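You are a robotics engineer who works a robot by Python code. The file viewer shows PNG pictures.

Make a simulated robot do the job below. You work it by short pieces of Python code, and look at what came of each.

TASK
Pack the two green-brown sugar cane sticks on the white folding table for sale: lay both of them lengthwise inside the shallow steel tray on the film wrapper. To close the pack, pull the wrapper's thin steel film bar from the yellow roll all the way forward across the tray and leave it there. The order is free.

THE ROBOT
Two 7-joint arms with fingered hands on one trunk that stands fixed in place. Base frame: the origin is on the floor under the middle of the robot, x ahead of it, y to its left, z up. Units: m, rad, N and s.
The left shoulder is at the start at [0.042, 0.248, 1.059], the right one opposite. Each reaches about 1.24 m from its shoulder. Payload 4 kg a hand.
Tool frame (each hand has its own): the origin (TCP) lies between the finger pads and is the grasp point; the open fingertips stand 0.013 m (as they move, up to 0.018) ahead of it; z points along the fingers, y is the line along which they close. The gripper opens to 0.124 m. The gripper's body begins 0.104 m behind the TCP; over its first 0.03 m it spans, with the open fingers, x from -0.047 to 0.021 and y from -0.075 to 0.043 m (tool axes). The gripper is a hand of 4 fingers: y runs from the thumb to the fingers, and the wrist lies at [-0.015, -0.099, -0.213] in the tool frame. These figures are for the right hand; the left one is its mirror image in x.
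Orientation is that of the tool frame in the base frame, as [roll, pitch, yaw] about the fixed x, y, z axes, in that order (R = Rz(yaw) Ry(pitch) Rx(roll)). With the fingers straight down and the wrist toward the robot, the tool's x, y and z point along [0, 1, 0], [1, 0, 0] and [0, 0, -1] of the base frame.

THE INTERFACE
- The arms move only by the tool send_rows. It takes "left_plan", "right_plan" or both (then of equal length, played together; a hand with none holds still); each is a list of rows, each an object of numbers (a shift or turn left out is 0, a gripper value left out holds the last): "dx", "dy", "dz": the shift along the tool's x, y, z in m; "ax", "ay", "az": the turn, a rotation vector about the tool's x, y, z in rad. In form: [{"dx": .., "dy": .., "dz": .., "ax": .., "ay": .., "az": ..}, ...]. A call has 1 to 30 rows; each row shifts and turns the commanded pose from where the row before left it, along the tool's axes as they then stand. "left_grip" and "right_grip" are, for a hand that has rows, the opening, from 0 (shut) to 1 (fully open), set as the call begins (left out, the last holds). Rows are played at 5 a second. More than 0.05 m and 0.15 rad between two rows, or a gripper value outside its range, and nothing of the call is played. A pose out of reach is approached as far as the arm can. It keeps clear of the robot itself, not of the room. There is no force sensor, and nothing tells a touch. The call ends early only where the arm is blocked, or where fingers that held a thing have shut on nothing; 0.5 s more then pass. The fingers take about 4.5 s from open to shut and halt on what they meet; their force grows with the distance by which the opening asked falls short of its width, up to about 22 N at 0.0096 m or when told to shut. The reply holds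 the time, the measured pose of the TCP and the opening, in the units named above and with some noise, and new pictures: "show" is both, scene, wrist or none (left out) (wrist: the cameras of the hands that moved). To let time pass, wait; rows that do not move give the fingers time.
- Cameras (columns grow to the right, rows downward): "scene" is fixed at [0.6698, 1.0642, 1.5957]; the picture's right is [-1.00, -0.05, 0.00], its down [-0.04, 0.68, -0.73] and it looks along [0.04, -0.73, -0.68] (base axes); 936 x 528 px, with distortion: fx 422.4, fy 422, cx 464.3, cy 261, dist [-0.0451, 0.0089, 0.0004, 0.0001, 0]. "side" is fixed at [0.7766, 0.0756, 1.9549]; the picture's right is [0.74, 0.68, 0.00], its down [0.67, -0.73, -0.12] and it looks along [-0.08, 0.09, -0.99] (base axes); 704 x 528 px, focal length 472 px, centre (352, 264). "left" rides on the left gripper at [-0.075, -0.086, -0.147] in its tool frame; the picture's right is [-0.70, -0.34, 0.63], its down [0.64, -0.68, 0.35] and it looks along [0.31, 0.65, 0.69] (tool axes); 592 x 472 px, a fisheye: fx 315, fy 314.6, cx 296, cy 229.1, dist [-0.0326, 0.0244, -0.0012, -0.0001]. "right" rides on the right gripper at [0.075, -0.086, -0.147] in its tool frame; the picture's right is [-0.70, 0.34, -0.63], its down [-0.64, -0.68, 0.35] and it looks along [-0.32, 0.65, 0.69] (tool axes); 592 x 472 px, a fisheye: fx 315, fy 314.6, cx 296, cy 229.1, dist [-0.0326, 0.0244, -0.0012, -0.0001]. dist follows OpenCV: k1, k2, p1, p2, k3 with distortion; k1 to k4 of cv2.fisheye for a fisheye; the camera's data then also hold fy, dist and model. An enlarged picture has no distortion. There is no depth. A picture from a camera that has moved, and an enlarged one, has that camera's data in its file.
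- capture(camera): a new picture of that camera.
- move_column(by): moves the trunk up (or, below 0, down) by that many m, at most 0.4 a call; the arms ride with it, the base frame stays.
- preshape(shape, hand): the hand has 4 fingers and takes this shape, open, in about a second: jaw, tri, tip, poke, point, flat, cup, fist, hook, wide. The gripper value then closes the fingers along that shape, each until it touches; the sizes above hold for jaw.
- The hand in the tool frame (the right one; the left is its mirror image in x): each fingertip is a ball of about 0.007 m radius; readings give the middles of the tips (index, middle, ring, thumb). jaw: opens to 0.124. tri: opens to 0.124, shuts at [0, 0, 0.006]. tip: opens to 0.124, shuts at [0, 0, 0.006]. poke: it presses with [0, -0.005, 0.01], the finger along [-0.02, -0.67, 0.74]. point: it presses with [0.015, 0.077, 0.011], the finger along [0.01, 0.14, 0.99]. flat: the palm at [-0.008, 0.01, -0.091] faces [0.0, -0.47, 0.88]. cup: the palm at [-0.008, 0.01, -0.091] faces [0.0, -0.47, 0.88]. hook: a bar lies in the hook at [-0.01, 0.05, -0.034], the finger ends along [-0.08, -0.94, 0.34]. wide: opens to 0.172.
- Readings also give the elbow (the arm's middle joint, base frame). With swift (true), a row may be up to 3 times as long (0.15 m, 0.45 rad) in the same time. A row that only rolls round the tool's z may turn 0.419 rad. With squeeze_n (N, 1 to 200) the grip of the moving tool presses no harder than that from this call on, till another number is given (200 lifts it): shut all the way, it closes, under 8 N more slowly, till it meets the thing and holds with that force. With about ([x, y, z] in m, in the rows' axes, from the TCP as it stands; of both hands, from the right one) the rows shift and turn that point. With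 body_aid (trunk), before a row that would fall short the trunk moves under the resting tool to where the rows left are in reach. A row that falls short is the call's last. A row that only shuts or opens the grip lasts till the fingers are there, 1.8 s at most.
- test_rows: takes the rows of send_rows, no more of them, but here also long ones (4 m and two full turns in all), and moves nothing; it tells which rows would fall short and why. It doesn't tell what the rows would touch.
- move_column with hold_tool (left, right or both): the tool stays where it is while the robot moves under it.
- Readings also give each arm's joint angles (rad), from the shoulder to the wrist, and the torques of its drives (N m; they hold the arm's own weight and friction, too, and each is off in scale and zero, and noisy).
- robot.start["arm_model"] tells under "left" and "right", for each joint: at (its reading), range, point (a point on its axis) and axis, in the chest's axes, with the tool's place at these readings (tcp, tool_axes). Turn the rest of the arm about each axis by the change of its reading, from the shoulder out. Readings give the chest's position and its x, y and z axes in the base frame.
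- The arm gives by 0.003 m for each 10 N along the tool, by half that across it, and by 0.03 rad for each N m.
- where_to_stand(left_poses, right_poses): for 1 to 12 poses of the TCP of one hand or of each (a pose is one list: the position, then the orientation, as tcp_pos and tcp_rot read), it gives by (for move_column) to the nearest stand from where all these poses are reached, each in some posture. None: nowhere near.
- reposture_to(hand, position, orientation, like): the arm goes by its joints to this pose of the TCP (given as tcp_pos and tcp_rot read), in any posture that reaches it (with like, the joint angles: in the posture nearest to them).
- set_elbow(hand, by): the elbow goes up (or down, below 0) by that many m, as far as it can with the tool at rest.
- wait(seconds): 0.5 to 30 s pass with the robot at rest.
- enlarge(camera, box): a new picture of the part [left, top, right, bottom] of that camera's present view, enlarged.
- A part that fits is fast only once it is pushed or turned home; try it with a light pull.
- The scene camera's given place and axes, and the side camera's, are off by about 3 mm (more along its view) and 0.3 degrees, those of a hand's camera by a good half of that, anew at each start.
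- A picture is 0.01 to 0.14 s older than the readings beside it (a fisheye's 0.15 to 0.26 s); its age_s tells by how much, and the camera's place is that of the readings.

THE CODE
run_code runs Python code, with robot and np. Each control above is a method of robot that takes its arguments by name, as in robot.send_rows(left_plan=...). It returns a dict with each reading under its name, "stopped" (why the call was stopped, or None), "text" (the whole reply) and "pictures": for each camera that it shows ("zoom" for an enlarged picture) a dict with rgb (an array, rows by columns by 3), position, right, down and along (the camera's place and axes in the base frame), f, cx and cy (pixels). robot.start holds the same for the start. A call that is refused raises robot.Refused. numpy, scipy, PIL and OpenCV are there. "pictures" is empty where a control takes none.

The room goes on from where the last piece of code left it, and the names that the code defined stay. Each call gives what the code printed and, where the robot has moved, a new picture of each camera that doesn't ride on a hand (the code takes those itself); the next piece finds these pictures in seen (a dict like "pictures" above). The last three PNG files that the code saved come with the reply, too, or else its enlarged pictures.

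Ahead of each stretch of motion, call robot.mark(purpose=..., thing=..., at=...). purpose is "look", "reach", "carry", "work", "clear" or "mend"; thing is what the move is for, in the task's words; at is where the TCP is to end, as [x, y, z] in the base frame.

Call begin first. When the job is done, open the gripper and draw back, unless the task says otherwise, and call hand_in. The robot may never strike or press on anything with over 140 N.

Request:
begin()

```text
The code runs in /workdir/runs/start0.
clock: 0.0
left_tcp_pos: [0.5649, 0.4571, 1.2208]
left_tcp_rot: [-3.14, -0.001, 1.57]
left_grip_width: 0.1238
left_shape: jaw
left_fingertips: [[-0.0081, 0.0696, 0.0052], [0.0085, 0.0691, 0.0053], [0.0261, 0.0701, 0.0005], [0.0003, -0.0697, 0.0016]]
left_joint angles: [1.585, 1.115, -0.475, 1.991, 1.403, -2.016, 0.654]
left_joint torques: [24.3, 2.52, 11.54, -2.48, -0.69, 0.59, 0.1]
left_elbow: [0.2888, 0.7107, 1.0591]
right_tcp_pos: [0.8366, -0.1665, 1.1852]
right_tcp_rot: [3.141, 0.001, 1.57]
right_grip_width: 0.1239
right_shape: jaw
right_fingertips: [[0.0084, 0.0691, 0.0049], [-0.0091, 0.0692, 0.0049], [-0.0265, 0.069, 0.0002], [-0.0009, -0.0692, 0.0004]]
right_joint angles: [1.892, 0.588, -1.115, 1.531, -1.979, 1.712, -2.321]
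right_joint torques: [51.04, -1.19, 9.89, -4.3, -0.41, -1.21, 0.13]
right_elbow: [0.4834, -0.5096, 1.1482]
trunk travel left (down, up): [-0.223, 0.255]
chest position: [0.0089, 0.003, 1.0629]
chest axes: [[0.987, -0.0005, -0.1608], [0.0002, 1.0, -0.0018], [0.1608, 0.0018, 0.987]]
at 0 s; pictures: scene, side
```

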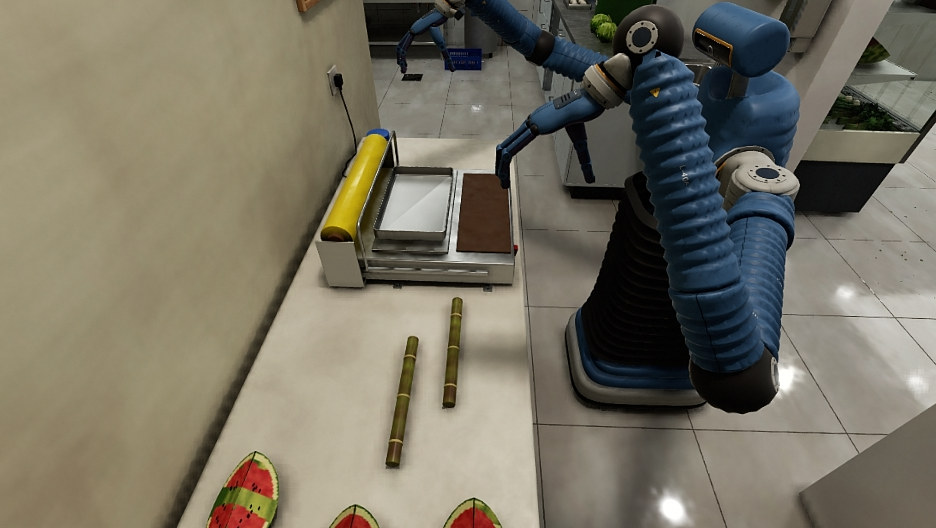

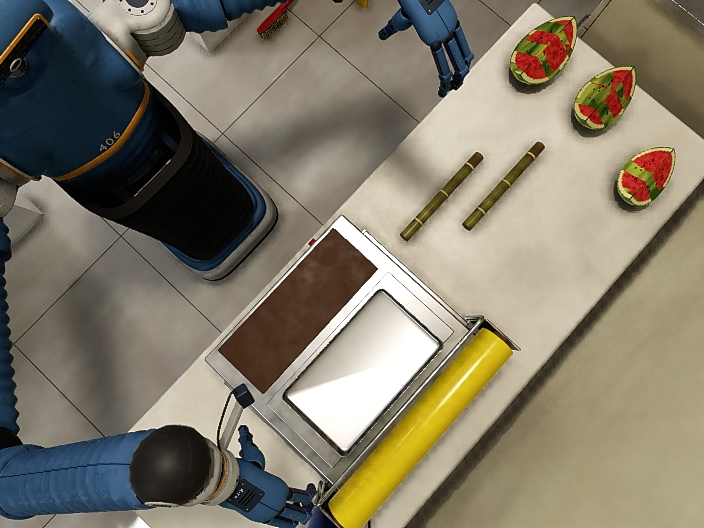

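```python
import pickle
print(robot.start.keys())
from PIL import Image
def sv(p,name): Image.fromarray(p['rgb']).save(name)
for k,v in robot.start['pictures'].items(): print(k,{a:b for a,b in v.items() if a!='rgb'})
z1=robot.enlarge(camera='scene',box=[300,110,540,300])['pictures']['zoom']
z2=robot.enlarge(camera='side',box=[190,200,540,528])['pictures']['zoom']
z3=robot.enlarge(camera='side',box=[380,120,570,262])['pictures']['zoom']
for z in (z1,z2,z3): print(z['rgb'].shape,{a:b for a,b in z.items() if a!='rgb'})
sv(z1,'z1.png');sv(z2,'z2.png');sv(z3,'z3.png')
print(robot.start['arm_model'])
```

```text
dict_keys(['stopped', 'text', 'clock', 'left_tcp_pos', 'left_tcp_rot', 'left_grip_width', 'left_shape', 'left_fingertips', 'left_joint angles', 'left_joint torques', 'left_elbow', 'right_tcp_pos', 'right_tcp_rot', 'right_grip_width', 'right_shape', 'right_fingertips', 'right_joint angles', 'right_joint torques', 'right_elbow', 'trunk travel left (down, up)', 'chest position', 'chest axes', 'pictures', 'arm_model'])
scene {'position': array([0.6698, 1.0642, 1.5957]), 'right': array([-0.9987, -0.0513,  0.    ]), 'down': array([-0.035 ,  0.6819, -0.7307]), 'along': array([ 0.0375, -0.7297, -0.6828]), 'f': 422.4, 'cx': 464.3, 'cy': 261.0, 'fy': 422.0, 'dist': array([-0.0451,  0.0089,  0.0004,  0.0001,  0.    ]), 'model': 'radial', 'age_s': 0.109}
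right {'position': array([ 0.7509, -0.0911,  1.3311]), 'right': array([ 0.3375, -0.6955,  0.6343]), 'down': array([-0.6821, -0.6451, -0.3444]), 'along': array([ 0.6487, -0.3164, -0.6921]), 'f': 315.0, 'cx': 296.0, 'cy': 229.1, 'fy': 314.6, 'dist': array([-0.0326,  0.0244, -0.0012, -0.0001]), 'model': 'fisheye', 'age_s': 0.177}
left {'position': array([0.4795, 0.3833, 1.3682]), 'right': array([-0.3373, -0.6967, -0.6332]), 'down': array([-0.6815,  0.6447, -0.3463]), 'along': array([ 0.6495,  0.3147, -0.6922]), 'f': 315.0, 'cx': 296.0, 'cy': 229.1, 'fy': 314.6, 'dist': array([-0.0326,  0.0244, -0.0012, -0.0001]), 'model': 'fisheye', 'age_s': 0.238}
side {'position': array([0.7766, 0.0756, 1.9549]), 'right': array([0.736, 0.677, 0.   ]), 'down': array([ 0.6722, -0.7309, -0.1184]), 'along': array([-0.0801,  0.0871, -0.993 ]), 'f': 472.4, 'cx': 352.0, 'cy': 264.0, 'age_s': 0.11}
(526, 936, 3) {'position': array([0.6698, 1.0642, 1.5957]), 'right': array([-0.9987, -0.0513,  0.    ]), 'down': array([-0.035 ,  0.6819, -0.7307]), 'along': array([ 0.0375, -0.7297, -0.6828]), 'f': 1154.1, 'cx': 591.1, 'cy': 418.1, 'age_s': 0.109}
(528, 704, 3) {'position': array([0.7766, 0.0756, 1.9549]), 'right': array([0.736, 0.677, 0.   ]), 'down': array([ 0.6722, -0.7309, -0.1184]), 'along': array([-0.0801,  0.0871, -0.993 ]), 'f': 760.4, 'cx': 331.1, 'cy': 103.0, 'age_s': 0.11}
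(528, 704, 3) {'position': array([0.7766, 0.0756, 1.9549]), 'right': array([0.736, 0.677, 0.   ]), 'down': array([ 0.6722, -0.7309, -0.1184]), 'along': array([-0.0801,  0.0871, -0.993 ]), 'f': 1750.2, 'cx': -103.7, 'cy': 534.5, 'age_s': 0.11}
{'left': {'at': [1.58511, 1.11561, -0.47543, 1.99177, 1.40342, -2.01655, 0.65537], 'range': [[-1.15192, 2.96706], [-0.40143, 2.56563], [-2.56563, 2.56563], [0.03491, 2.51327], [-2.86234, 2.86234], [-2.00713, 2.00713], [-3.00197, 3.00197]], 'point': [[0.0339, 0.1608, 0.0016], [0.0339, 0.2461, 0.0018], [0.1024, 0.3863, 0.0034], [0.2767, 0.7059, 0.0399], [0.3248, 0.648, 0.1787], [0.3835, 0.4678, 0.4444], [0.4234, 0.4679, 0.4066]], 'axis': [[0.0003, -1.0, -0.0018], [-0.0196, -0.0018, 0.9998], [-0.4392, -0.8983, -0.0102], [0.8076, -0.3898, -0.4426], [-0.1797, 0.5521, -0.8142], [-0.4193, -0.7917, -0.4443], [-0.7255, -0.0021, 0.6883]], 'slides': [False, False, False, False, False, False, False], 'tcp': [0.5164, 0.4534, 0.2504], 'tool_axes': [[-0.0002, 1.0, 0.0028], [0.9863, -0.0002, 0.1652], [0.1652, 0.0028, -0.9863]]}, 'right': {'at': [1.89229, 0.58887, -1.11544, 1.531, -1.97955, 1.71217, -2.32076], 'range': [[-1.15192, 2.96706], [-0.40143, 2.56563], [-2.56563, 2.56563], [0.03491, 2.51327], [-2.86234, 2.86234], [-2.00713, 2.00713], [-3.00197, 3.00197]], 'point': [[0.034, -0.1647, 0.001], [0.0341, -0.25, 0.0009], [0.1569, -0.3367, 0.0424], [0.4558, -0.5117, 0.1603], [0.5397, -0.422, 0.2595], [0.6579, -0.186, 0.4515], [0.6978, -0.1859, 0.4137]], 'axis': [[0.0003, -1.0, -0.0018], [0.321, 0.0018, -0.9471], [0.7877, -0.5557, 0.266], [-0.5196, -0.3673, 0.7715], [0.3621, 0.7231, 0.5882], [-0.5036, 0.6828, -0.5294], [0.7255, 0.0015, -0.6882]], 'slides': [False, False, False, False, False, False, False], 'tcp': [0.7908, -0.1705, 0.2576], 'tool_axes':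 [[-0.0001, 1.0, 0.0021], [0.9862, -0.0003, 0.1653], [0.1653, 0.0021, -0.9862]]}}
at 0 s; pictures: z1.png, z2.png, z3.png
```

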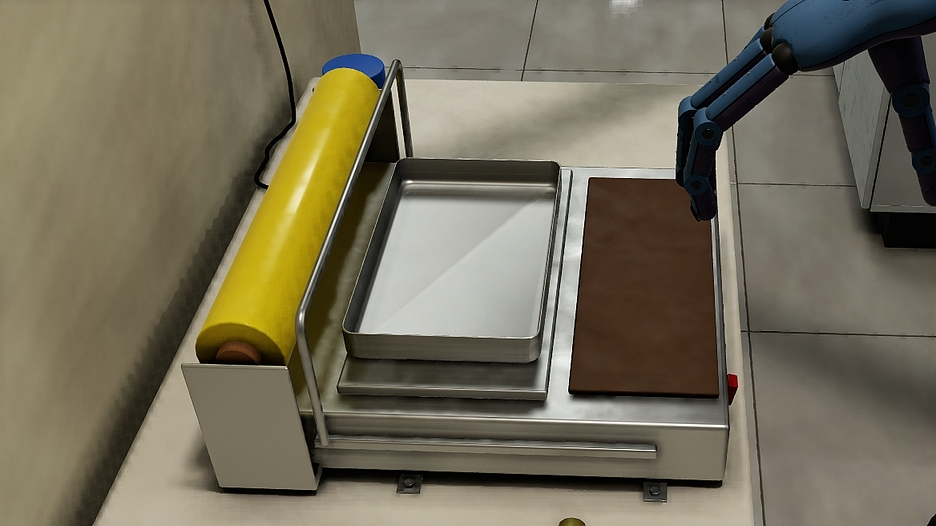

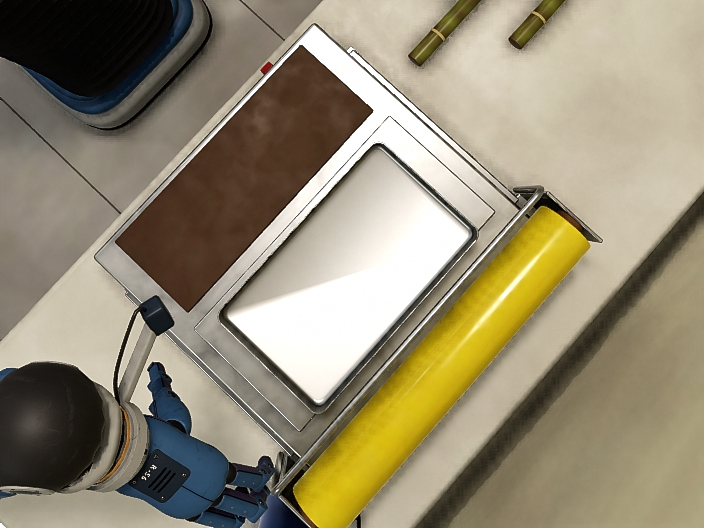

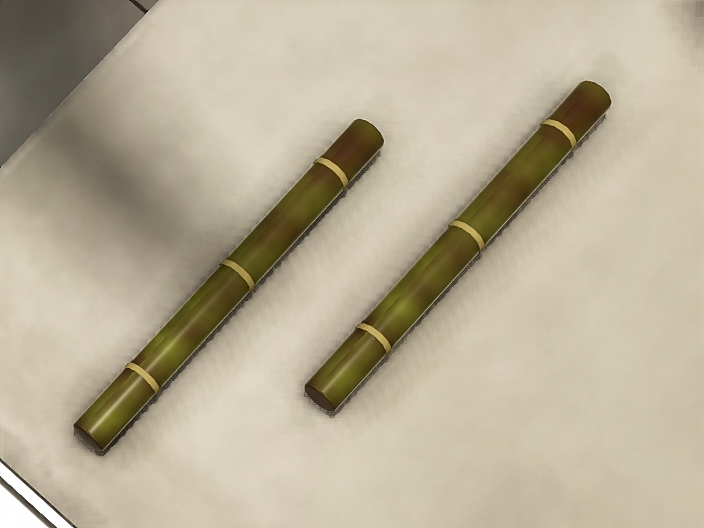

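```python
import cv2
def zoom(cam,box,name):
    z=robot.enlarge(camera=cam,box=box)['pictures']['zoom']; sv(z,name); return z
z4=zoom('scene',[330,285,530,480],'z4.png')
z5=zoom('scene',[310,200,470,290],'z5.png')
z6=zoom('scene',[340,115,500,205],'z6.png')
```

```text
at 0 s; pictures: z4.png, z5.png, z6.png
```

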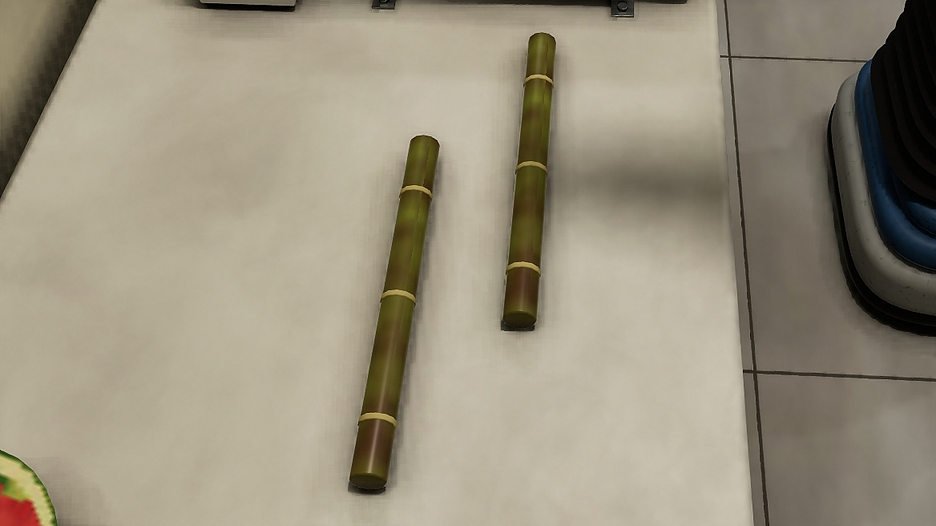

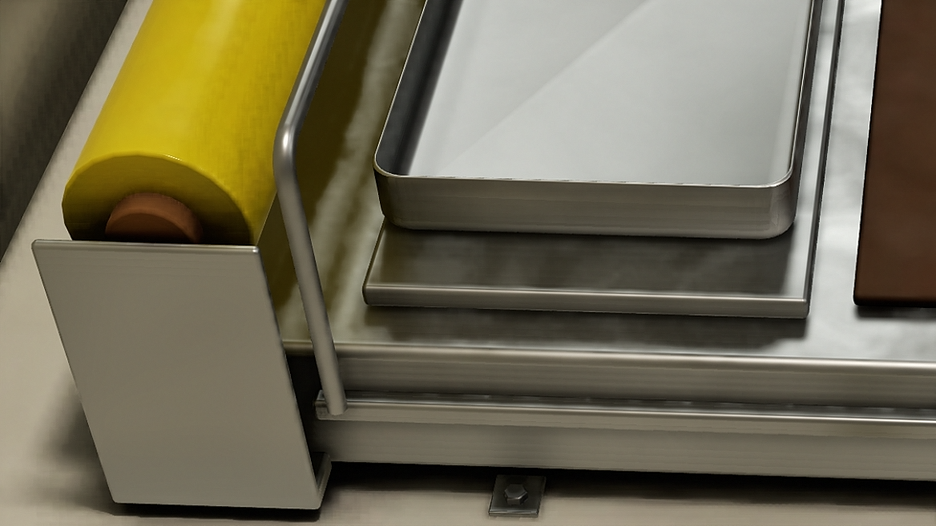

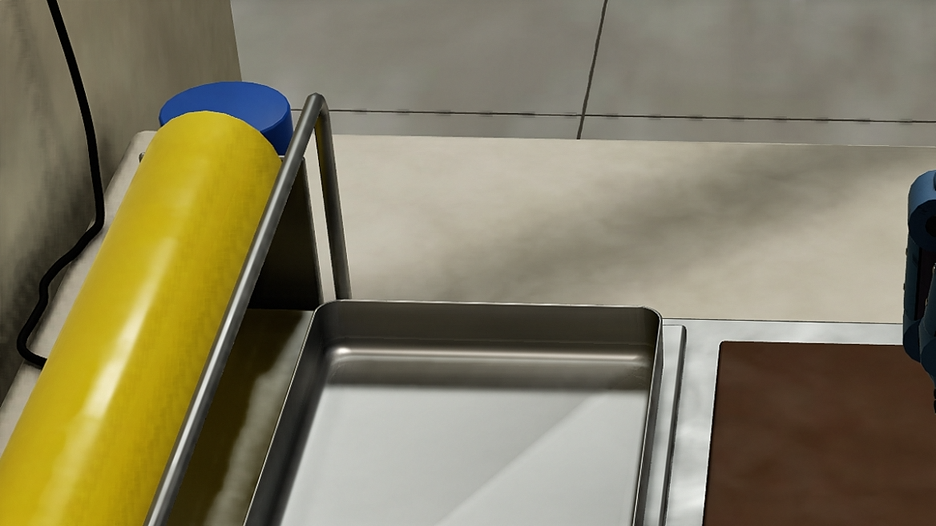

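```python
z7=zoom('side',[410,280,540,378],'z7.png')
z8=zoom('side',[260,410,410,522],'z8.png')
pr=robot.capture(camera='right')['pictures']['right']; pl=robot.capture(camera='left')['pictures']['left']
Image.fromarray(np.hstack([pl['rgb'],pr['rgb']])).save('w.png')
```

```text
at 0 s; pictures: z7.png, z8.png, w.png
```

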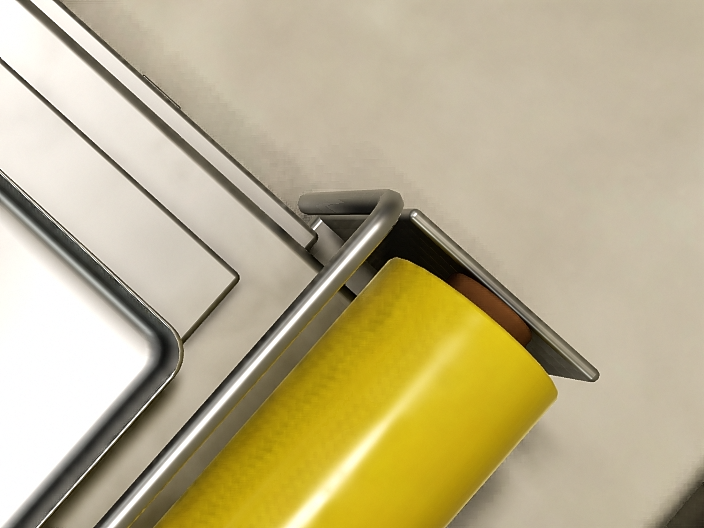

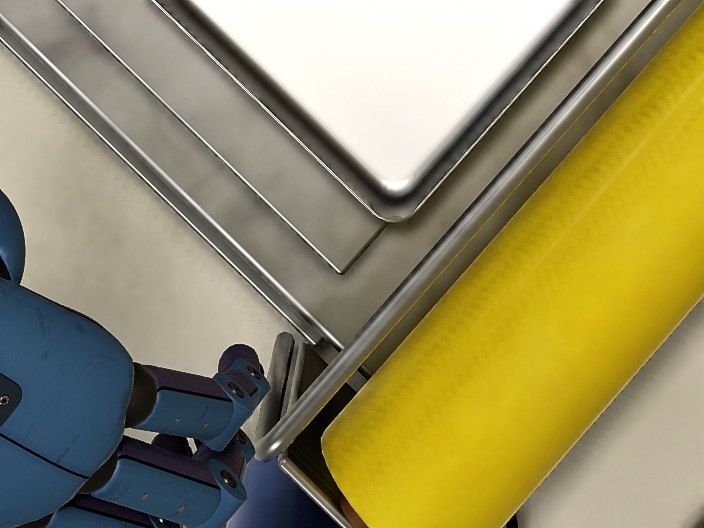

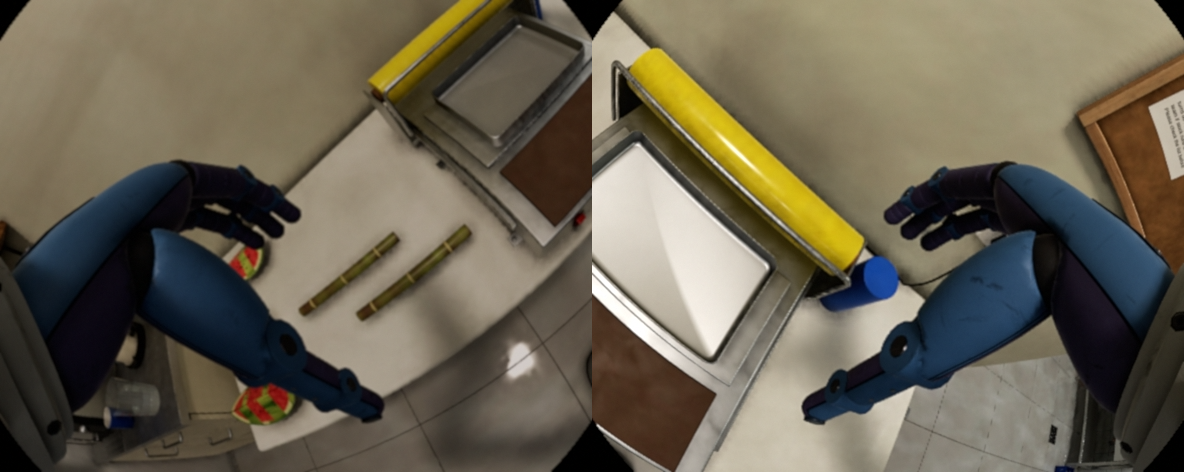

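```python
np.set_printoptions(precision=4,suppress=True)
def ray(p,uv):
    u,v=uv
    K=np.array([[p['f'],0,p['cx']],[0,p.get('fy',p['f']),p['cy']],[0,0,1.]])
    pt=np.array([[[u,v]]],float)
    if p.get('model')=='fisheye': x,y=cv2.fisheye.undistortPoints(pt,K,np.array(p['dist']))[0,0]
    elif 'dist' in p and p['dist'] is not None: x,y=cv2.undistortPoints(pt,K,np.array(p['dist']))[0,0]
    else: x,y=(u-p['cx'])/p['f'],(v-p['cy'])/p['f']
    d=x*p['right']+y*p['down']+p['along']
    return np.array(p['position']),d/np.linalg.norm(d)
def tri(*obs):
    A=np.zeros((3,3));b=np.zeros(3);rs=[ray(p,uv) for p,uv in obs]
    for o,d in rs:
        M=np.eye(3)-np.outer(d,d);A+=M;b+=M@o
    X=np.linalg.solve(A,b)
    return X,[round(float(np.linalg.norm(np.cross(X-o,d))),4) for o,d in rs]
def onz(p,uv,z):
    o,d=ray(p,uv);return o+d*(z-o[2])/d[2]
def proj(p,X):
    X=np.atleast_2d(np.array(X,float))-p['position']
    c=np.stack([X@p['right'],X@p['down'],X@p['along']],1)
    K=np.array([[p['f'],0,p['cx']],[0,p.get('fy',p['f']),p['cy']],[0,0,1.]])
    if p.get('model')=='fisheye': return cv2.fisheye.projectPoints(c[None],np.zeros(3),np.zeros(3),K,np.array(p['dist']))[0][0]
    d=p.get('dist'); d=np.zeros(5) if d is None else np.array(d)
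    return cv2.projectPoints(c,np.zeros(3),np.zeros(3),K,d)[0][:,0]
print('cane A (near) rings')
for a,b in [((142,378),(539,80)),((238,275),(531,168)),((331,172),(523,269))]: print(tri((z3,a),(z4,b)))
print('cane B rings')
for a,b in [((373,338),(416,192)),((466,236),(398,298)),((559,134),(377,421))]: print(tri((z3,a),(z4,b)))
print('end A',tri((z3,(370,133)),(z4,(519,318))),'end B',tri((z3,(597,94)),(z4,(368,481))))
print('plate corners',tri((z7,(414,213)),(z5,(256,248))),tri((z7,(597,378)),(z5,(35,243))))
print('bar corner L',tri((z7,(392,200)),(z5,(284,140))),'leg bottom',tri((z7,(303,204)),(z5,(337,410))))
print('bar corner R',tri((z8,(265,450)),(z6,(316,100))))
print('platform corner',tri((z7,(239,278)),(z5,(364,287))), tri((z2,(389,117)),(z5,(808,300))))
print('tray corners',tri((z7,(183,350)),(z5,(378,170))),tri((z2,(380,143)),(z5,(786,182))),tri((z8,(395,221)),(z6,(320,304))),tri((z2,(219,315)),(z6,(657,310))))
print('brown',tri((z2,(302,45)),(z1,(719,395))),tri((z2,(373,110)),(z1,(569,390))),tri((z2,(190,312)),(z1,(589,178))))
print('rail end',tri((z2,(351,48)),(z1,(657,449))))
print('rail start',tri((z7,(316,238)),(z5,(317,402))))
```

```text
cane A (near) rings
(array([0.7288, 0.3759, 0.7616]), [0.003, 0.003])
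(array([0.7295, 0.4766, 0.7603]), [0.003, 0.003])
(array([0.7288, 0.577 , 0.7601]), [0.0028, 0.0028])
cane B rings
(array([0.8286, 0.5064, 0.7597]), [0.0028, 0.0028])
(array([0.8289, 0.6069, 0.7576]), [0.0029, 0.0029])
(array([0.829 , 0.7077, 0.7581]), [0.0031, 0.0031])
end A (array([0.7296, 0.6188, 0.7563]), [0.0034, 0.0034]) end B (array([0.8293, 0.75  , 0.7552]), [0.0038, 0.0038])
plate corners (array([0.9911, 0.2765, 0.9094]), [0.002, 0.002]) (array([1.0887, 0.2764, 0.9081]), [0.0025, 0.0025])
bar corner L (array([0.9719, 0.265 , 0.96  ]), [0.0011, 0.0011]) leg bottom (array([0.9744, 0.2665, 0.8028]), [0.0014, 0.0014])
bar corner R (array([ 0.9748, -0.2459,  0.9519]), [0.0002, 0.0002])
platform corner (array([0.9681, 0.2177, 0.8362]), [0.0024, 0.0024]) (array([0.7603, 0.2161, 0.8357]), [0.0032, 0.0032])
tray corners (array([0.9647, 0.1748, 0.872 ]), [0.002, 0.002]) (array([0.7746, 0.175 , 0.8725]), [0.0048, 0.0048]) (array([ 0.966 , -0.156 ,  0.8711]), [0.0001, 0.0001]) (array([ 0.7733, -0.1525,  0.875 ]), [0.002, 0.002])
brown (array([0.5907, 0.209 , 0.8321]), [0.0038, 0.0038]) (array([0.7374, 0.2084, 0.8319]), [0.0016, 0.0016]) (array([ 0.7392, -0.1864,  0.8338]), [0.0025, 0.0025])
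rail end (array([0.6477, 0.2598, 0.8046]), [0.001, 0.001])
rail start (array([0.9875, 0.2591, 0.8002]), [0.003, 0.003])
at 0 s; pictures: none, as the robot has not moved
```

```python
l1=zoom('left',[285,200,485,345],'l1.png')
l2=zoom('left',[355,0,592,260],'l2.png')
r1=zoom('right',[0,30,320,400],'r1.png')
for z in (l1,l2,r1): print(z['rgb'].shape,{a:b for a,b in z.items() if a!='rgb'})
```

```text
(592, 592, 3) {'position': array([0.4795, 0.3833, 1.3682]), 'right': array([-0.3373, -0.6967, -0.6332]), 'down': array([-0.6815,  0.6447, -0.3463]), 'along': array([ 0.6495,  0.3147, -0.6922]), 'f': 767.7, 'cx': 27.9, 'cy': 163.8, 'age_s': 0.238}
(592, 592, 3) {'position': array([0.4795, 0.3833, 1.3682]), 'right': array([-0.3373, -0.6967, -0.6332]), 'down': array([-0.6815,  0.6447, -0.3463]), 'along': array([ 0.6495,  0.3147, -0.6922]), 'f': 258.3, 'cx': 37.8, 'cy': 553.8, 'age_s': 0.238}
(592, 592, 3) {'position': array([ 0.7509, -0.0911,  1.3311]), 'right': array([ 0.3375, -0.6955,  0.6343]), 'down': array([-0.6821, -0.6451, -0.3444]), 'along': array([ 0.6487, -0.3164, -0.6921]), 'f': 190.4, 'cx': 408.1, 'cy': 408.1, 'age_s': 0.177}
at 0 s; pictures: l1.png, l2.png, r1.png
```

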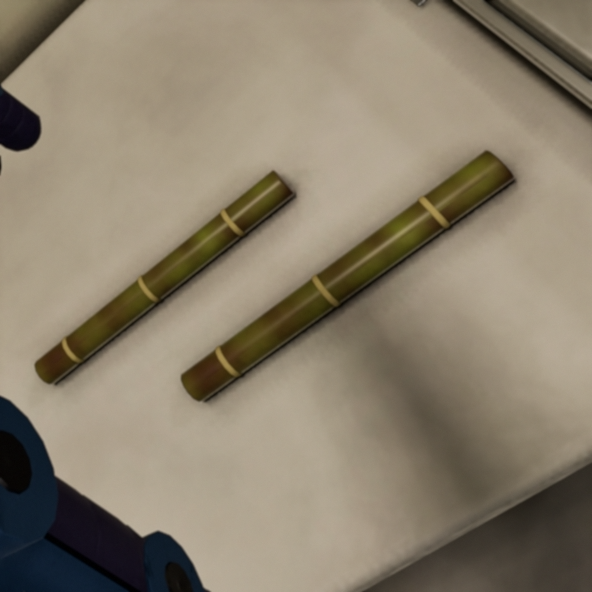

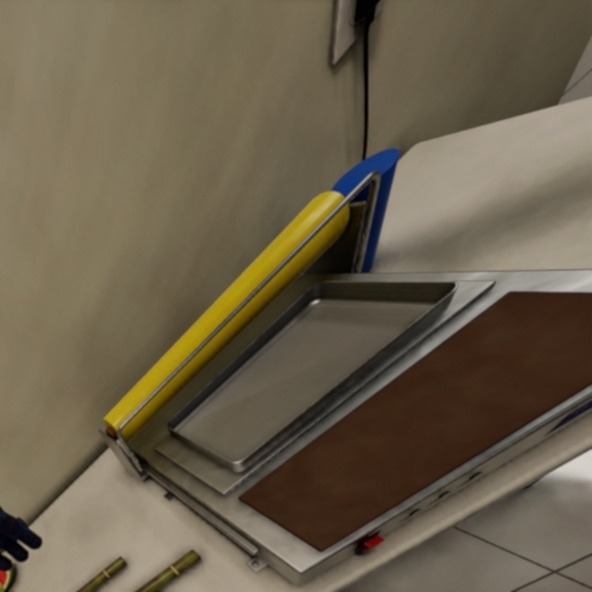

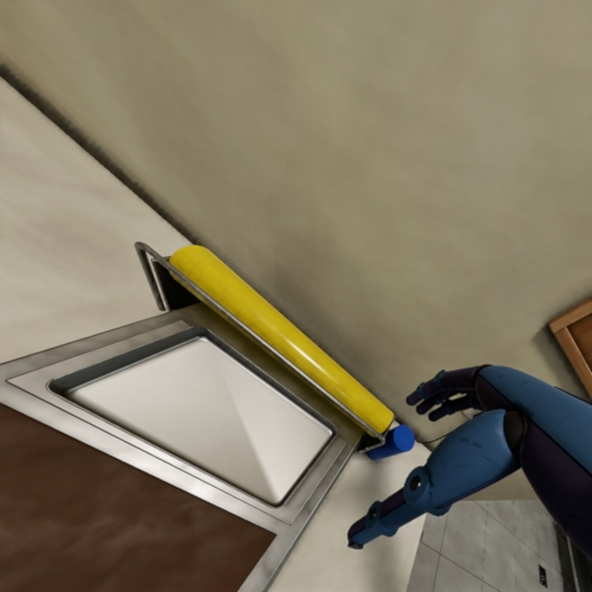

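```python
s1=zoom('scene',[350,385,506,473],'s1.png')
s2=zoom('scene',[470,125,626,213],'s2.png')
s3=zoom('scene',[355,10,511,98],'s3.png')
```

```text
at 0 s; pictures: s1.png, s2.png, s3.png
```

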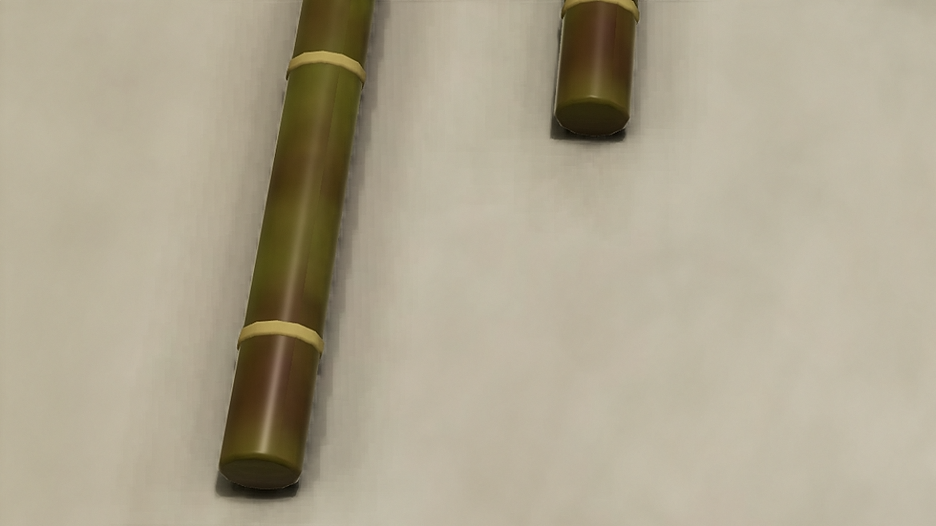

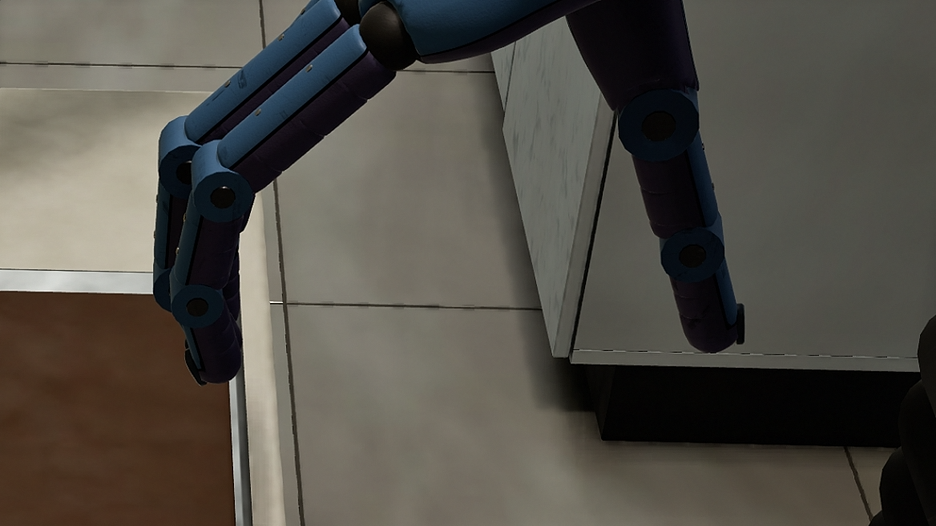

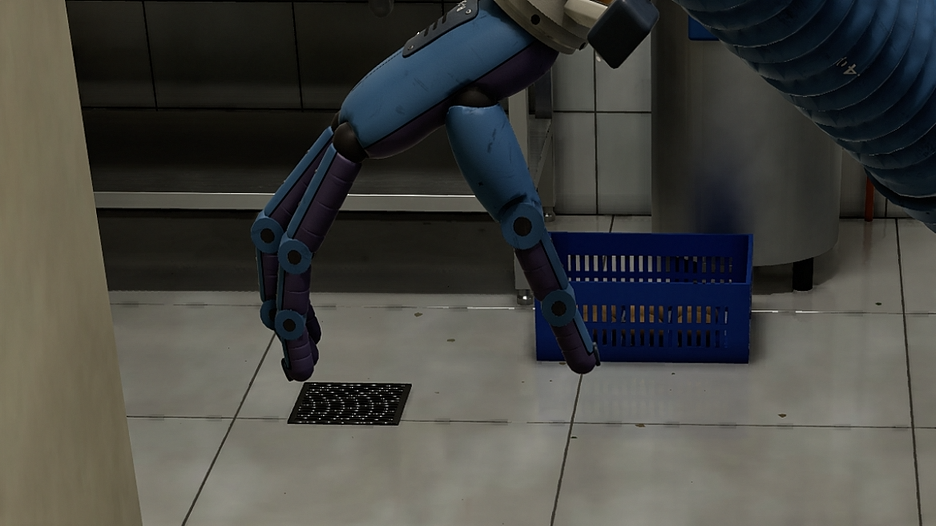

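```python
from scipy.spatial.transform import Rotation as Rot
st=robot.start
def pose(r,h): return np.array(r[h+'_tcp_pos']),Rot.from_euler('xyz',r[h+'_tcp_rot']).as_matrix()
def tips(r,h):
    p,R=pose(r,h); return p+np.array(r[h+'_fingertips'])@R.T
d1=zoom('side',[368,15,486,103],'d1.png')
d2=zoom('side',[215,420,333,508],'d2.png')
print(proj(s2,tips(st,'left')),proj(s3,tips(st,'right')),proj(d1,tips(st,'left')),proj(d2,tips(st,'right')),sep='\n')
a=cv2.resize(pl['rgb'][0:270,352:592],None,fx=3,fy=3,interpolation=cv2.INTER_CUBIC)
b=cv2.resize(pr['rgb'][40:420,0:290],None,fx=3,fy=3,interpolation=cv2.INTER_CUBIC)
W=np.zeros((1140,720+870,3),np.uint8);W[:810,:720]=a;W[:,720:]=b
Image.fromarray(W).save('w.png')
```

```text
[[205.7373 315.5411]
 [208.5035 347.6289]
 [207.0995 367.5426]
 [706.3569 333.733 ]]
[[297.5514 367.4227]
 [302.9592 354.9885]
 [307.9124 333.0194]
 [580.723  356.49  ]]
[[441.0944 469.8985]
 [479.3413 426.9403]
 [527.7751 376.134 ]
 [ 88.7569 120.854 ]]
[[576.0855 404.0668]
 [530.5106 455.9994]
 [482.0491 514.0383]
 [169.0223  64.9502]]
at 0 s; pictures: d1.png, d2.png, w.png
```

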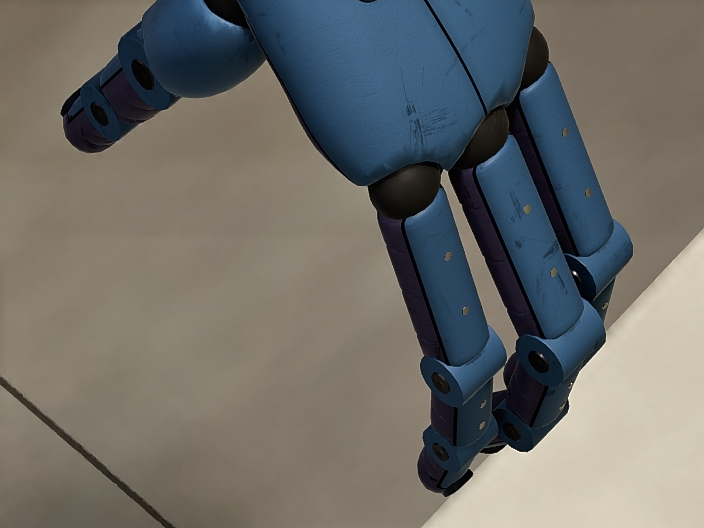

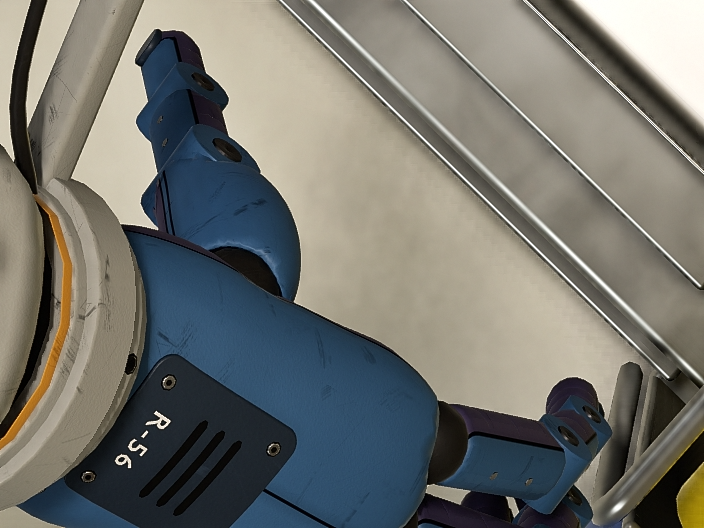

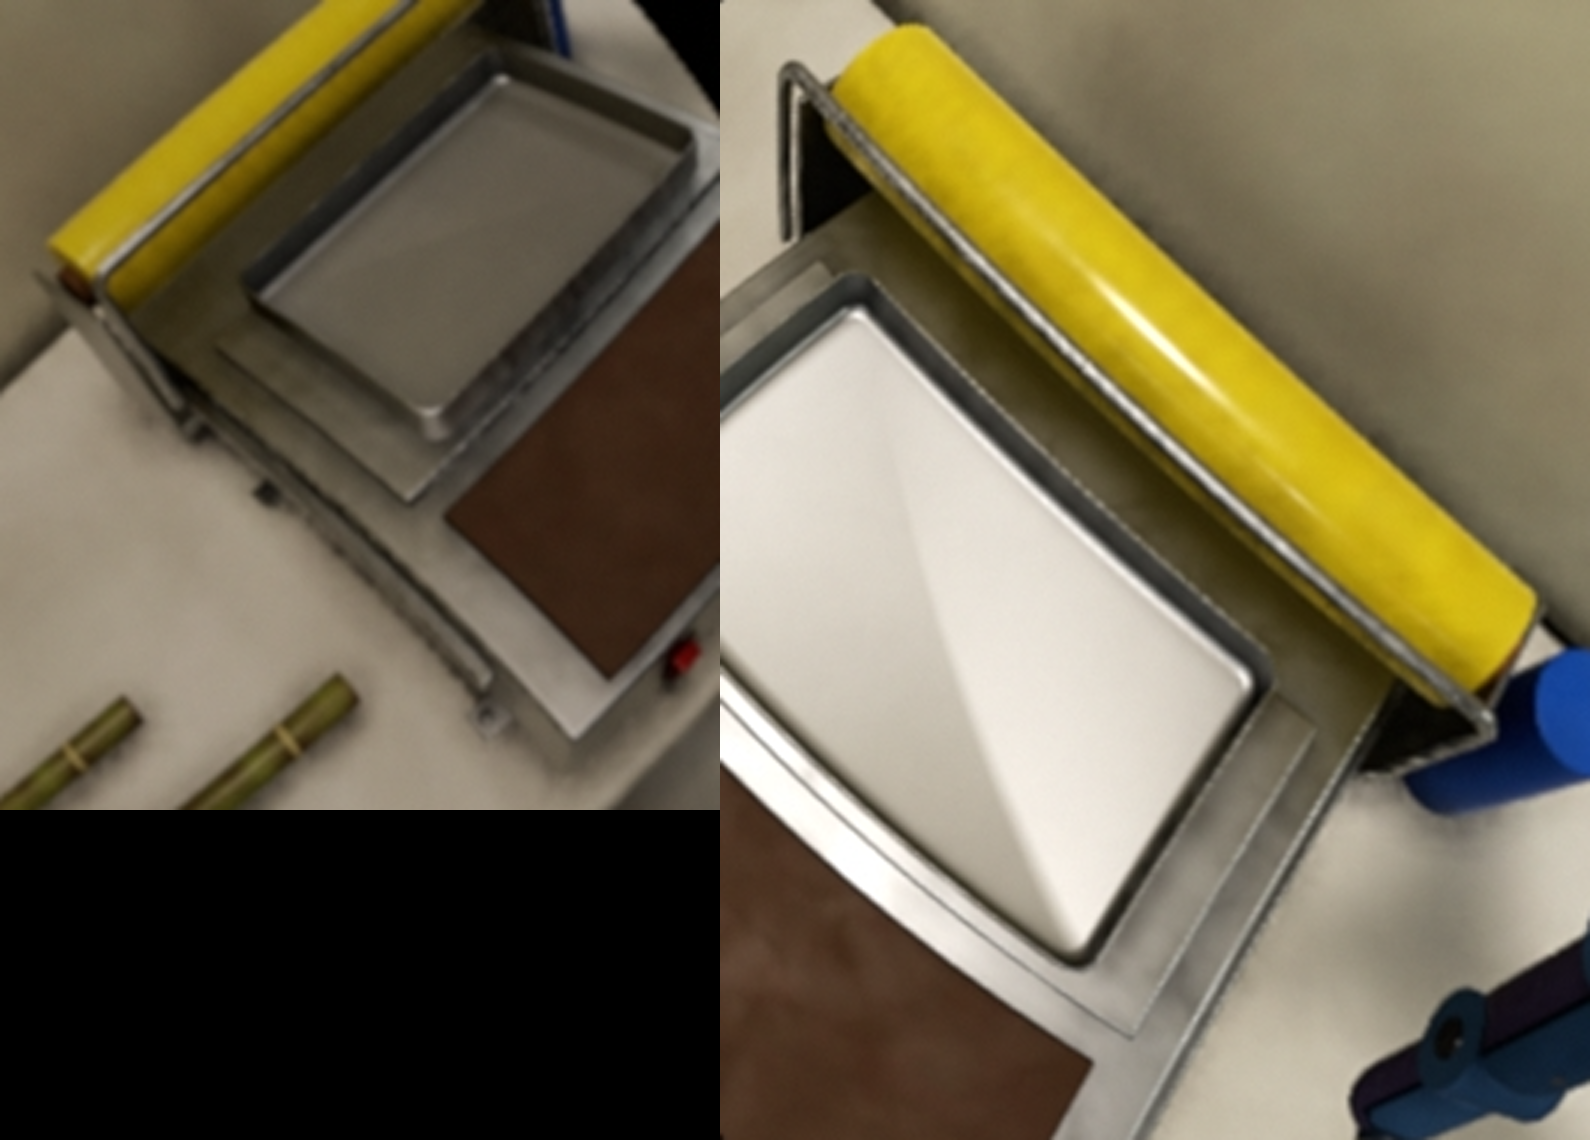

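```python
from scipy.optimize import least_squares
WL=lambda u,v:(352+(u+.5)/3-.5,(v+.5)/3-.5)
WR=lambda u,v:((u-720+.5)/3-.5,40+(v+.5)/3-.5)
O={} # name -> list (cam,pic,uv,sigma px)
def add(n,*o): O.setdefault(n,[]).extend(o)
for n,a,b,c in [('A1',(142.5,378.5),(539.5,81.5),(435,212.5)),('A2',(238.5,275.5),(531,169.5),(326,291.5)),('A3',(331.5,173),(523.5,270.5),(228,362)),
 ('B1',(374,338),(416,193),(232.5,223)),('B2',(467,236),(398.5,299),(149,290)),('B3',(559,135),(377.5,423),(71.5,351))]:
    add(n,('side',z3,a,1.5),('scene',z4,b,1.5),('left',l1,c,1.5))
add('plate1',('side',z7,(414,213),3),('scene',z5,(256,248),3))
add('plate2',('side',z7,(597,378),3),('scene',z5,(35,243),3),('left',pl,WL(36,270),1.2))
add('barL',('side',z7,(391,203),4),('scene',z5,(285,140),7),('left',pl,WL(101,277),1.2),('right',pr,WR(791,70),1))
add('barR',('side',z8,(266,448),4),('scene',z6,(316,103),4),('right',pr,WR(1487,723),1))
add('pf1',('side',z7,(239,278),3),('scene',z5,(364,287),3),('left',pl,WL(217,346),1),('right',pr,WR(820,261),1))
add('pf2',('side',z2,(389,117),1),('scene',z5,(808,300),3),('left',pl,WL(410,497),1))
add('pf3',('side',z8,(341,274),3),('right',pr,WR(1318,725),1))
add('pf4',('side',z2,(195,327),1.5),('right',pr,WR(1133,1036),1))
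add('br1',('side',z2,(302,45),1),('scene',z1,(719,394),2),('left',pl,WL(610,678),1))
add('br2',('side',z2,(373,110),1),('scene',z1,(569,389),2),('left',pl,WL(446,516),1))
add('br3',('side',z2,(190,312),1),('scene',z1,(589,178),2),('right',pr,WR(1093,1062),1))
add('tr1',('side',z7,(183,352),5),('scene',z5,(380,171),5),('left',pl,WL(243,281),1.5),('right',pr,WR(860,273),1.5))
add('tr2',('side',z2,(380,143),2),('scene',z5,(785,182),5),('left',pl,WL(432,412),1.5))
add('tr3',('side',z8,(395,221),5),('scene',z6,(321,304),5),('right',pr,WR(1274,672),1.5))
add('tr4',('side',z2,(219,315),2),('scene',z6,(656,310),5),('right',pr,WR(1078,970),1.5))
add('bolt1',('scene',z1,(655,492),2),('left',pl,WL(489,718),1))
add('bolt2',('scene',z5,(516,495),3),('left',pl,WL(266,492),1))
TL,TR=tips(st,'left'),tips(st,'right')
K_=[('side',d1,(90,127),TL[3]),('side',d1,(443,467),TL[0]),('side',d2,(175,56),TR[3]),('side',d2,(573,403),TR[0]),
    ('scene',s2,(710,325),TL[3]),('scene',s2,(216,358),TL[2]),('scene',s3,(582,358),TR[3]),('scene',s3,(299,366),TR[0])]
cams=['scene','side','left','right']
def corr(p,c):
    q=dict(p);M=np.stack([p['right'],p['down'],p['along']],1)
    M2=M@Rot.from_rotvec(c[3:]).as_matrix()
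    q['position']=p['position']+M@c[:3];q['right'],q['down'],q['along']=M2.T
    return q
def BA():
    names=list(O)
    X0=np.array([tri(*[(o[1],o[2]) for o in O[n]])[0] for n in names])
    def res(x):
        C={c:x[6*i:6*i+6] for i,c in enumerate(cams)};X=x[24:].reshape(-1,3);r=[]
        for c in cams:
            s=1 if c in('scene','side') else .6
            r+=list(C[c]/(s*np.array([.002,.002,.004,.0035,.0035,.0035])))
        for n,P in zip(names,X):
            for c,p,uv,s in O[n]: r+=list((proj(corr(p,C[c]),P)[0]-uv)/s)
        for c,p,uv,P in K_:
            s=.0013*p['f']/np.linalg.norm(P-p['position'])
            r+=list((proj(corr(p,C[c]),P)[0]-uv)/s)
        D=dict(zip(names,X))
        for g in (['A1','A2','A3','B1','B2','B3'],['pf1','pf2','pf3','pf4'],['br1','br2','br3'],['barL','barR'],['tr1','tr2','tr3','tr4']):
            z=np.array([D[k][2] for k in g]);r+=list((z-z.mean())/.0007)
        return np.array(r)
    s=least_squares(res,np.r_[np.zeros(24),X0.ravel()],x_scale=.003)
    cov=np.linalg.inv(s.jac.T@s.jac);sd=np.sqrt(np.diag(cov))[24:].reshape(-1,3)
    C={c:s.x[6*i:6*i+6] for i,c in enumerate(cams)};D=dict(zip(names,s.x[24:].reshape(-1,3)))
    print('cost',2*s.cost,len(s.fun)-len(s.x))
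    for c in cams: print(c,C[c])
    for n,e in zip(names,sd): print(n,D[n],e)
    return C,D
C,D=BA()
sc=corr(s1,C['scene']);zc=D['A2'][2]
print('ends',onz(sc,(261,472),zc),onz(sc,(592,116),zc),'diam',np.linalg.norm(onz(sc,(219,466),zc)-onz(sc,(302,474),zc)),np.linalg.norm(onz(sc,(555,112),zc)-onz(sc,(630,116),zc)))
sd_=corr(z3,C['side'])
print([onz(sd_,u,zc) for u in [(89,439),(370,133),(320,399),(597,95)]])
```

```text
cost 43.35877047618566 100
scene [-0.0009  0.0017 -0.0006  0.0006 -0.002   0.0045]
side [ 0.0013  0.0017 -0.0016  0.0021 -0.0027 -0.0016]
left [ 0.      0.0004  0.0033 -0.0001 -0.0006  0.0015]
right [ 0.0007 -0.0001  0.0007  0.0004  0.0011  0.    ]
A1 [0.7294 0.3768 0.7572] [0.0011 0.0011 0.0019]
A2 [0.7299 0.4776 0.757 ] [0.0011 0.0011 0.0019]
A3 [0.7295 0.5779 0.7571] [0.0011 0.0012 0.0019]
B1 [0.8295 0.5077 0.7572] [0.0012 0.0012 0.0019]
B2 [0.8295 0.6082 0.757 ] [0.0012 0.0013 0.0019]
B3 [0.8296 0.709  0.7569] [0.0013 0.0014 0.0019]
plate1 [0.9918 0.2768 0.9097] [0.0013 0.0013 0.0021]
plate2 [1.0893 0.2766 0.9093] [0.0014 0.0012 0.002 ]
barL [0.9741 0.2633 0.9546] [0.0014 0.0014 0.0019]
barR [ 0.9746 -0.2434  0.9542] [0.0015 0.0017 0.002 ]
pf1 [0.9688 0.2182 0.8365] [0.0012 0.0012 0.0017]
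pf2 [0.7615 0.2162 0.8364] [0.0012 0.0013 0.0018]
pf3 [ 0.9694 -0.1988  0.8365] [0.0015 0.0015 0.0019]
pf4 [ 0.7614 -0.198   0.8364] [0.0016 0.0016 0.0019]
br1 [0.592  0.2084 0.8321] [0.0012 0.0013 0.002 ]
br2 [0.738  0.2079 0.8322] [0.0013 0.0013 0.002 ]
br3 [ 0.7396 -0.188   0.8321] [0.0013 0.0015 0.002 ]
tr1 [0.9657 0.1742 0.8718] [0.0016 0.0016 0.002 ]
tr2 [0.7753 0.1743 0.8718] [0.0017 0.0021 0.002 ]
tr3 [ 0.9651 -0.1554  0.8718] [0.0018 0.0019 0.002 ]
tr4 [ 0.774  -0.1537  0.8719] [0.0017 0.0019 0.002 ]
bolt1 [0.6504 0.2604 0.7427] [0.0018 0.0028 0.0046]
bolt2 [0.9002 0.2634 0.747 ] [0.002 0.003 0.004]
ends [0.8289 0.7517 0.757 ] [0.7297 0.6213 0.757 ] diam 0.027790142230565362 0.027586480510552187
[array([0.731 , 0.3198, 0.757 ]), array([0.7303, 0.6187, 0.757 ]), array([0.8303, 0.4498, 0.757 ]), array([0.8306, 0.7492, 0.757 ])]
at 0 s; pictures: none, as the robot has not moved
```

```python
RD=np.array([[0,1,0],[1,0,0],[0,0,-1.]]).T
cmd={h:pose(st,h) for h in('left','right')}
def smooth_path(pts,rad=0.05):
    pts=[np.array(p,float) for p in pts];out=[pts[0]]
    for a,b,c in zip(pts,pts[1:],pts[2:]):
        l1_,l2_=np.linalg.norm(b-a),np.linalg.norm(c-b)
        p0=b+(a-b)/l1_*min(rad,l1_*.5);p2=b+(c-b)/l2_*min(rad,l2_*.5)
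        for t in np.linspace(0,1,15): out.append((1-t)**2*p0+2*t*(1-t)*b+t*t*p2)
    out.append(pts[-1]);return np.array(out)
def sample(pts,step=0.04,rad=0.05,n=None,ramp=(3,4)):
    P=smooth_path(pts,rad);s=np.r_[0,np.cumsum(np.linalg.norm(np.diff(P,axis=0),axis=1))]
    def prof(n):
        i=np.arange(n)+.5;return np.minimum(1,np.minimum(i/ramp[0],(n-i)/ramp[1]))
    if n is None:
        n=2
        while prof(n).sum()*step<s[-1]: n+=1
    f=np.cumsum(prof(n));f/=f[-1]
    return np.stack([np.interp(f*s[-1],s,P[:,k]) for k in range(3)],1),f
def mkrows(start,P,f,R1=None):
    p,R=start;R0=R;R1=R if R1 is None else R1
    rv=Rot.from_matrix(R0.T@R1).as_rotvec();rows=[]
    for q,t in zip(P,f):
        Rn=R0@Rot.from_rotvec(rv*t).as_matrix()
        d=R.T@(q-p);a=Rot.from_matrix(R.T@Rn).as_rotvec()
        rows.append(dict(zip(['dx','dy','dz','ax','ay','az'],map(float,np.r_[d,a]))));p,R=q,Rn
    return rows,(p,R)
def plan(h,pts,R1=RD,start=None,**k):
    s=start or cmd[h];P,f=sample([s[0]]+list(pts),**k);return mkrows(s,P,f,R1)
def rep(r,hs):
    print('t',r['clock'],'stopped',r['stopped'])
    for h in hs:
        print(h,'cmd',cmd[h][0],'pos',r[h+'_tcp_pos'],r[h+'_tcp_rot'],'w',r[h+'_grip_width'],'\n elbow',r[h+'_elbow'],'q',r[h+'_joint angles'],'\n tq',r[h+'_joint torques'],'\n tips',r[h+'_fingertips'])
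def go(h,pts,grip=None,R1=RD,show=None,extra={},**k):
    global last
    rows,end=plan(h,pts,R1,**k);a={h+'_plan':rows,**extra}
    if grip is not None:a[h+'_grip']=grip
    if show:a['show']=show
    last=robot.send_rows(**a);cmd[h]=end if last['stopped'] is None else pose(last,h)
    rep(last,[h]);return last
def test(h,pts,R1=RD):
    rows,_=mkrows(cmd[h],np.array(pts,float),np.ones(len(pts)),R1)
    print(robot.test_rows(**{h+'_plan':rows})['text'])
test('left',[(0.73,0.469,0.9),(0.73,0.469,0.764),(0.73,0.469,0.93),(0.86,0.05,0.93),(0.892,0.009,0.861),(0.87,0.009,0.94),(0.83,0.599,0.93),(0.83,0.599,0.764),(0.83,0.599,0.93),(0.825,0.009,0.93),(0.825,0.009,0.861),(0.825,0.009,0.95),(0.7,0.45,1.02)])
test('right',[(0.974,0.0,1.03),(0.974,0.01,0.96),(0.65,0.01,0.96),(0.65,-0.05,1.08)])
```

```text
every row is in reach
left fingertips at the last pose, as now bent (base frame): [[0.768, 0.441, 1.018], [0.768, 0.458, 1.018], [0.769, 0.475, 1.023], [0.63, 0.449, 1.021]]
every row is in reach
right fingertips at the last pose, as now bent (base frame): [[0.718, -0.043, 1.076], [0.718, -0.06, 1.076], [0.719, -0.077, 1.081], [0.58, -0.051, 1.08]]
at 0 s; pictures: scene, side
```

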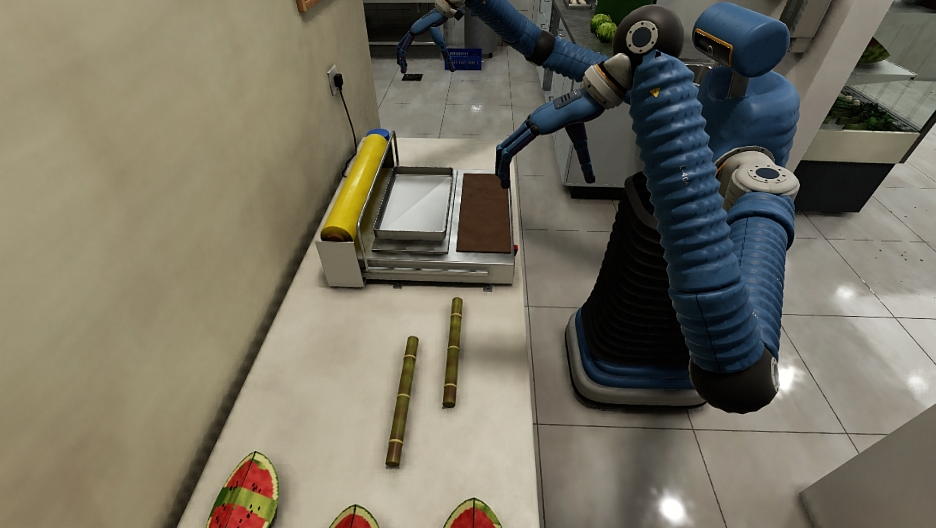

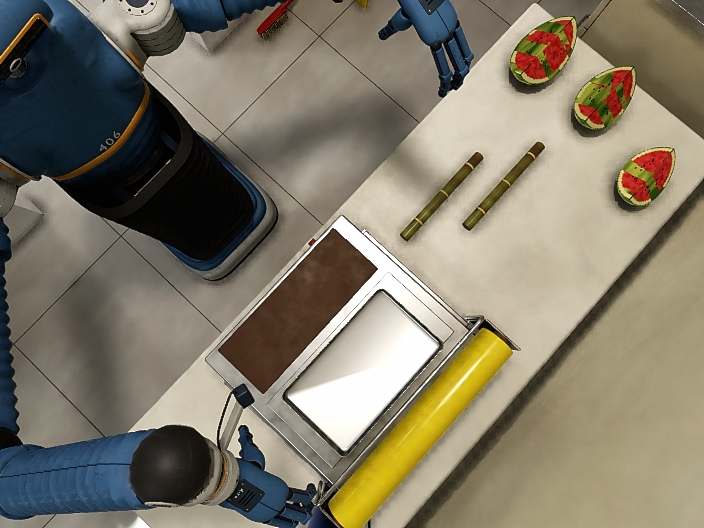

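```python
robot.mark(purpose='reach',thing='near sugar cane stick',at=[0.73,0.469,0.764])
r=go('left',[(0.73,0.469,0.90),(0.73,0.469,0.805)],grip=0.48,rad=0.1,show='wrist',step=0.045)
h1=r;pl1=r['pictures']['left']
pl1=robot.capture(camera='left')['pictures']['left']
Image.fromarray(cv2.resize(pl1['rgb'],None,fx=2,fy=2,interpolation=cv2.INTER_CUBIC)).save('w.png')
s4=zoom('scene',[370,290,530,380],'s4.png')
print(proj(corr(s4,C['scene']),tips(r,'left')))
print(proj(corr(pl1,C['left']),[D[k] for k in('A1','A2','A3','B1','B2','B3')])*2+.5)
print(proj(corr(pl1,C['left']),tips(r,'left'))*2+.5)
```

```text
t 4.0 stopped None
left cmd [0.73  0.469 0.805] pos [0.7278, 0.4677, 0.8079] [-3.14, 0.001, 1.57] w 0.0601 
 elbow [0.2156, 0.728, 0.9478] q [1.042, 1.216, -0.81, 1.937, 1.016, -1.218, 0.653] 
 tq [25.85, 16.56, 19.08, 3.61, -0.75, 0.54, 0.1] 
 tips [[-0.0073, 0.0354, 0.0045], [0.0095, 0.0365, 0.0052], [0.0249, 0.0377, 0.0007], [-0.0001, -0.0377, 0.0061]]
[[405.844  236.6299]
 [399.2123 271.4926]
 [391.8428 296.3334]
 [586.3736 260.2578]]
[[922.4488 455.1306]
 [696.7377 635.8562]
 [517.3907 756.1211]
 [554.8437 491.0878]
 [429.8329 607.6327]
 [342.6856 688.3753]]
[[619.8734 501.5933]
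 [583.8419 531.3139]
 [542.5035 552.4565]
 [702.0041 714.6627]]
at 4 s; pictures: scene, side, w.png, s4.png
```

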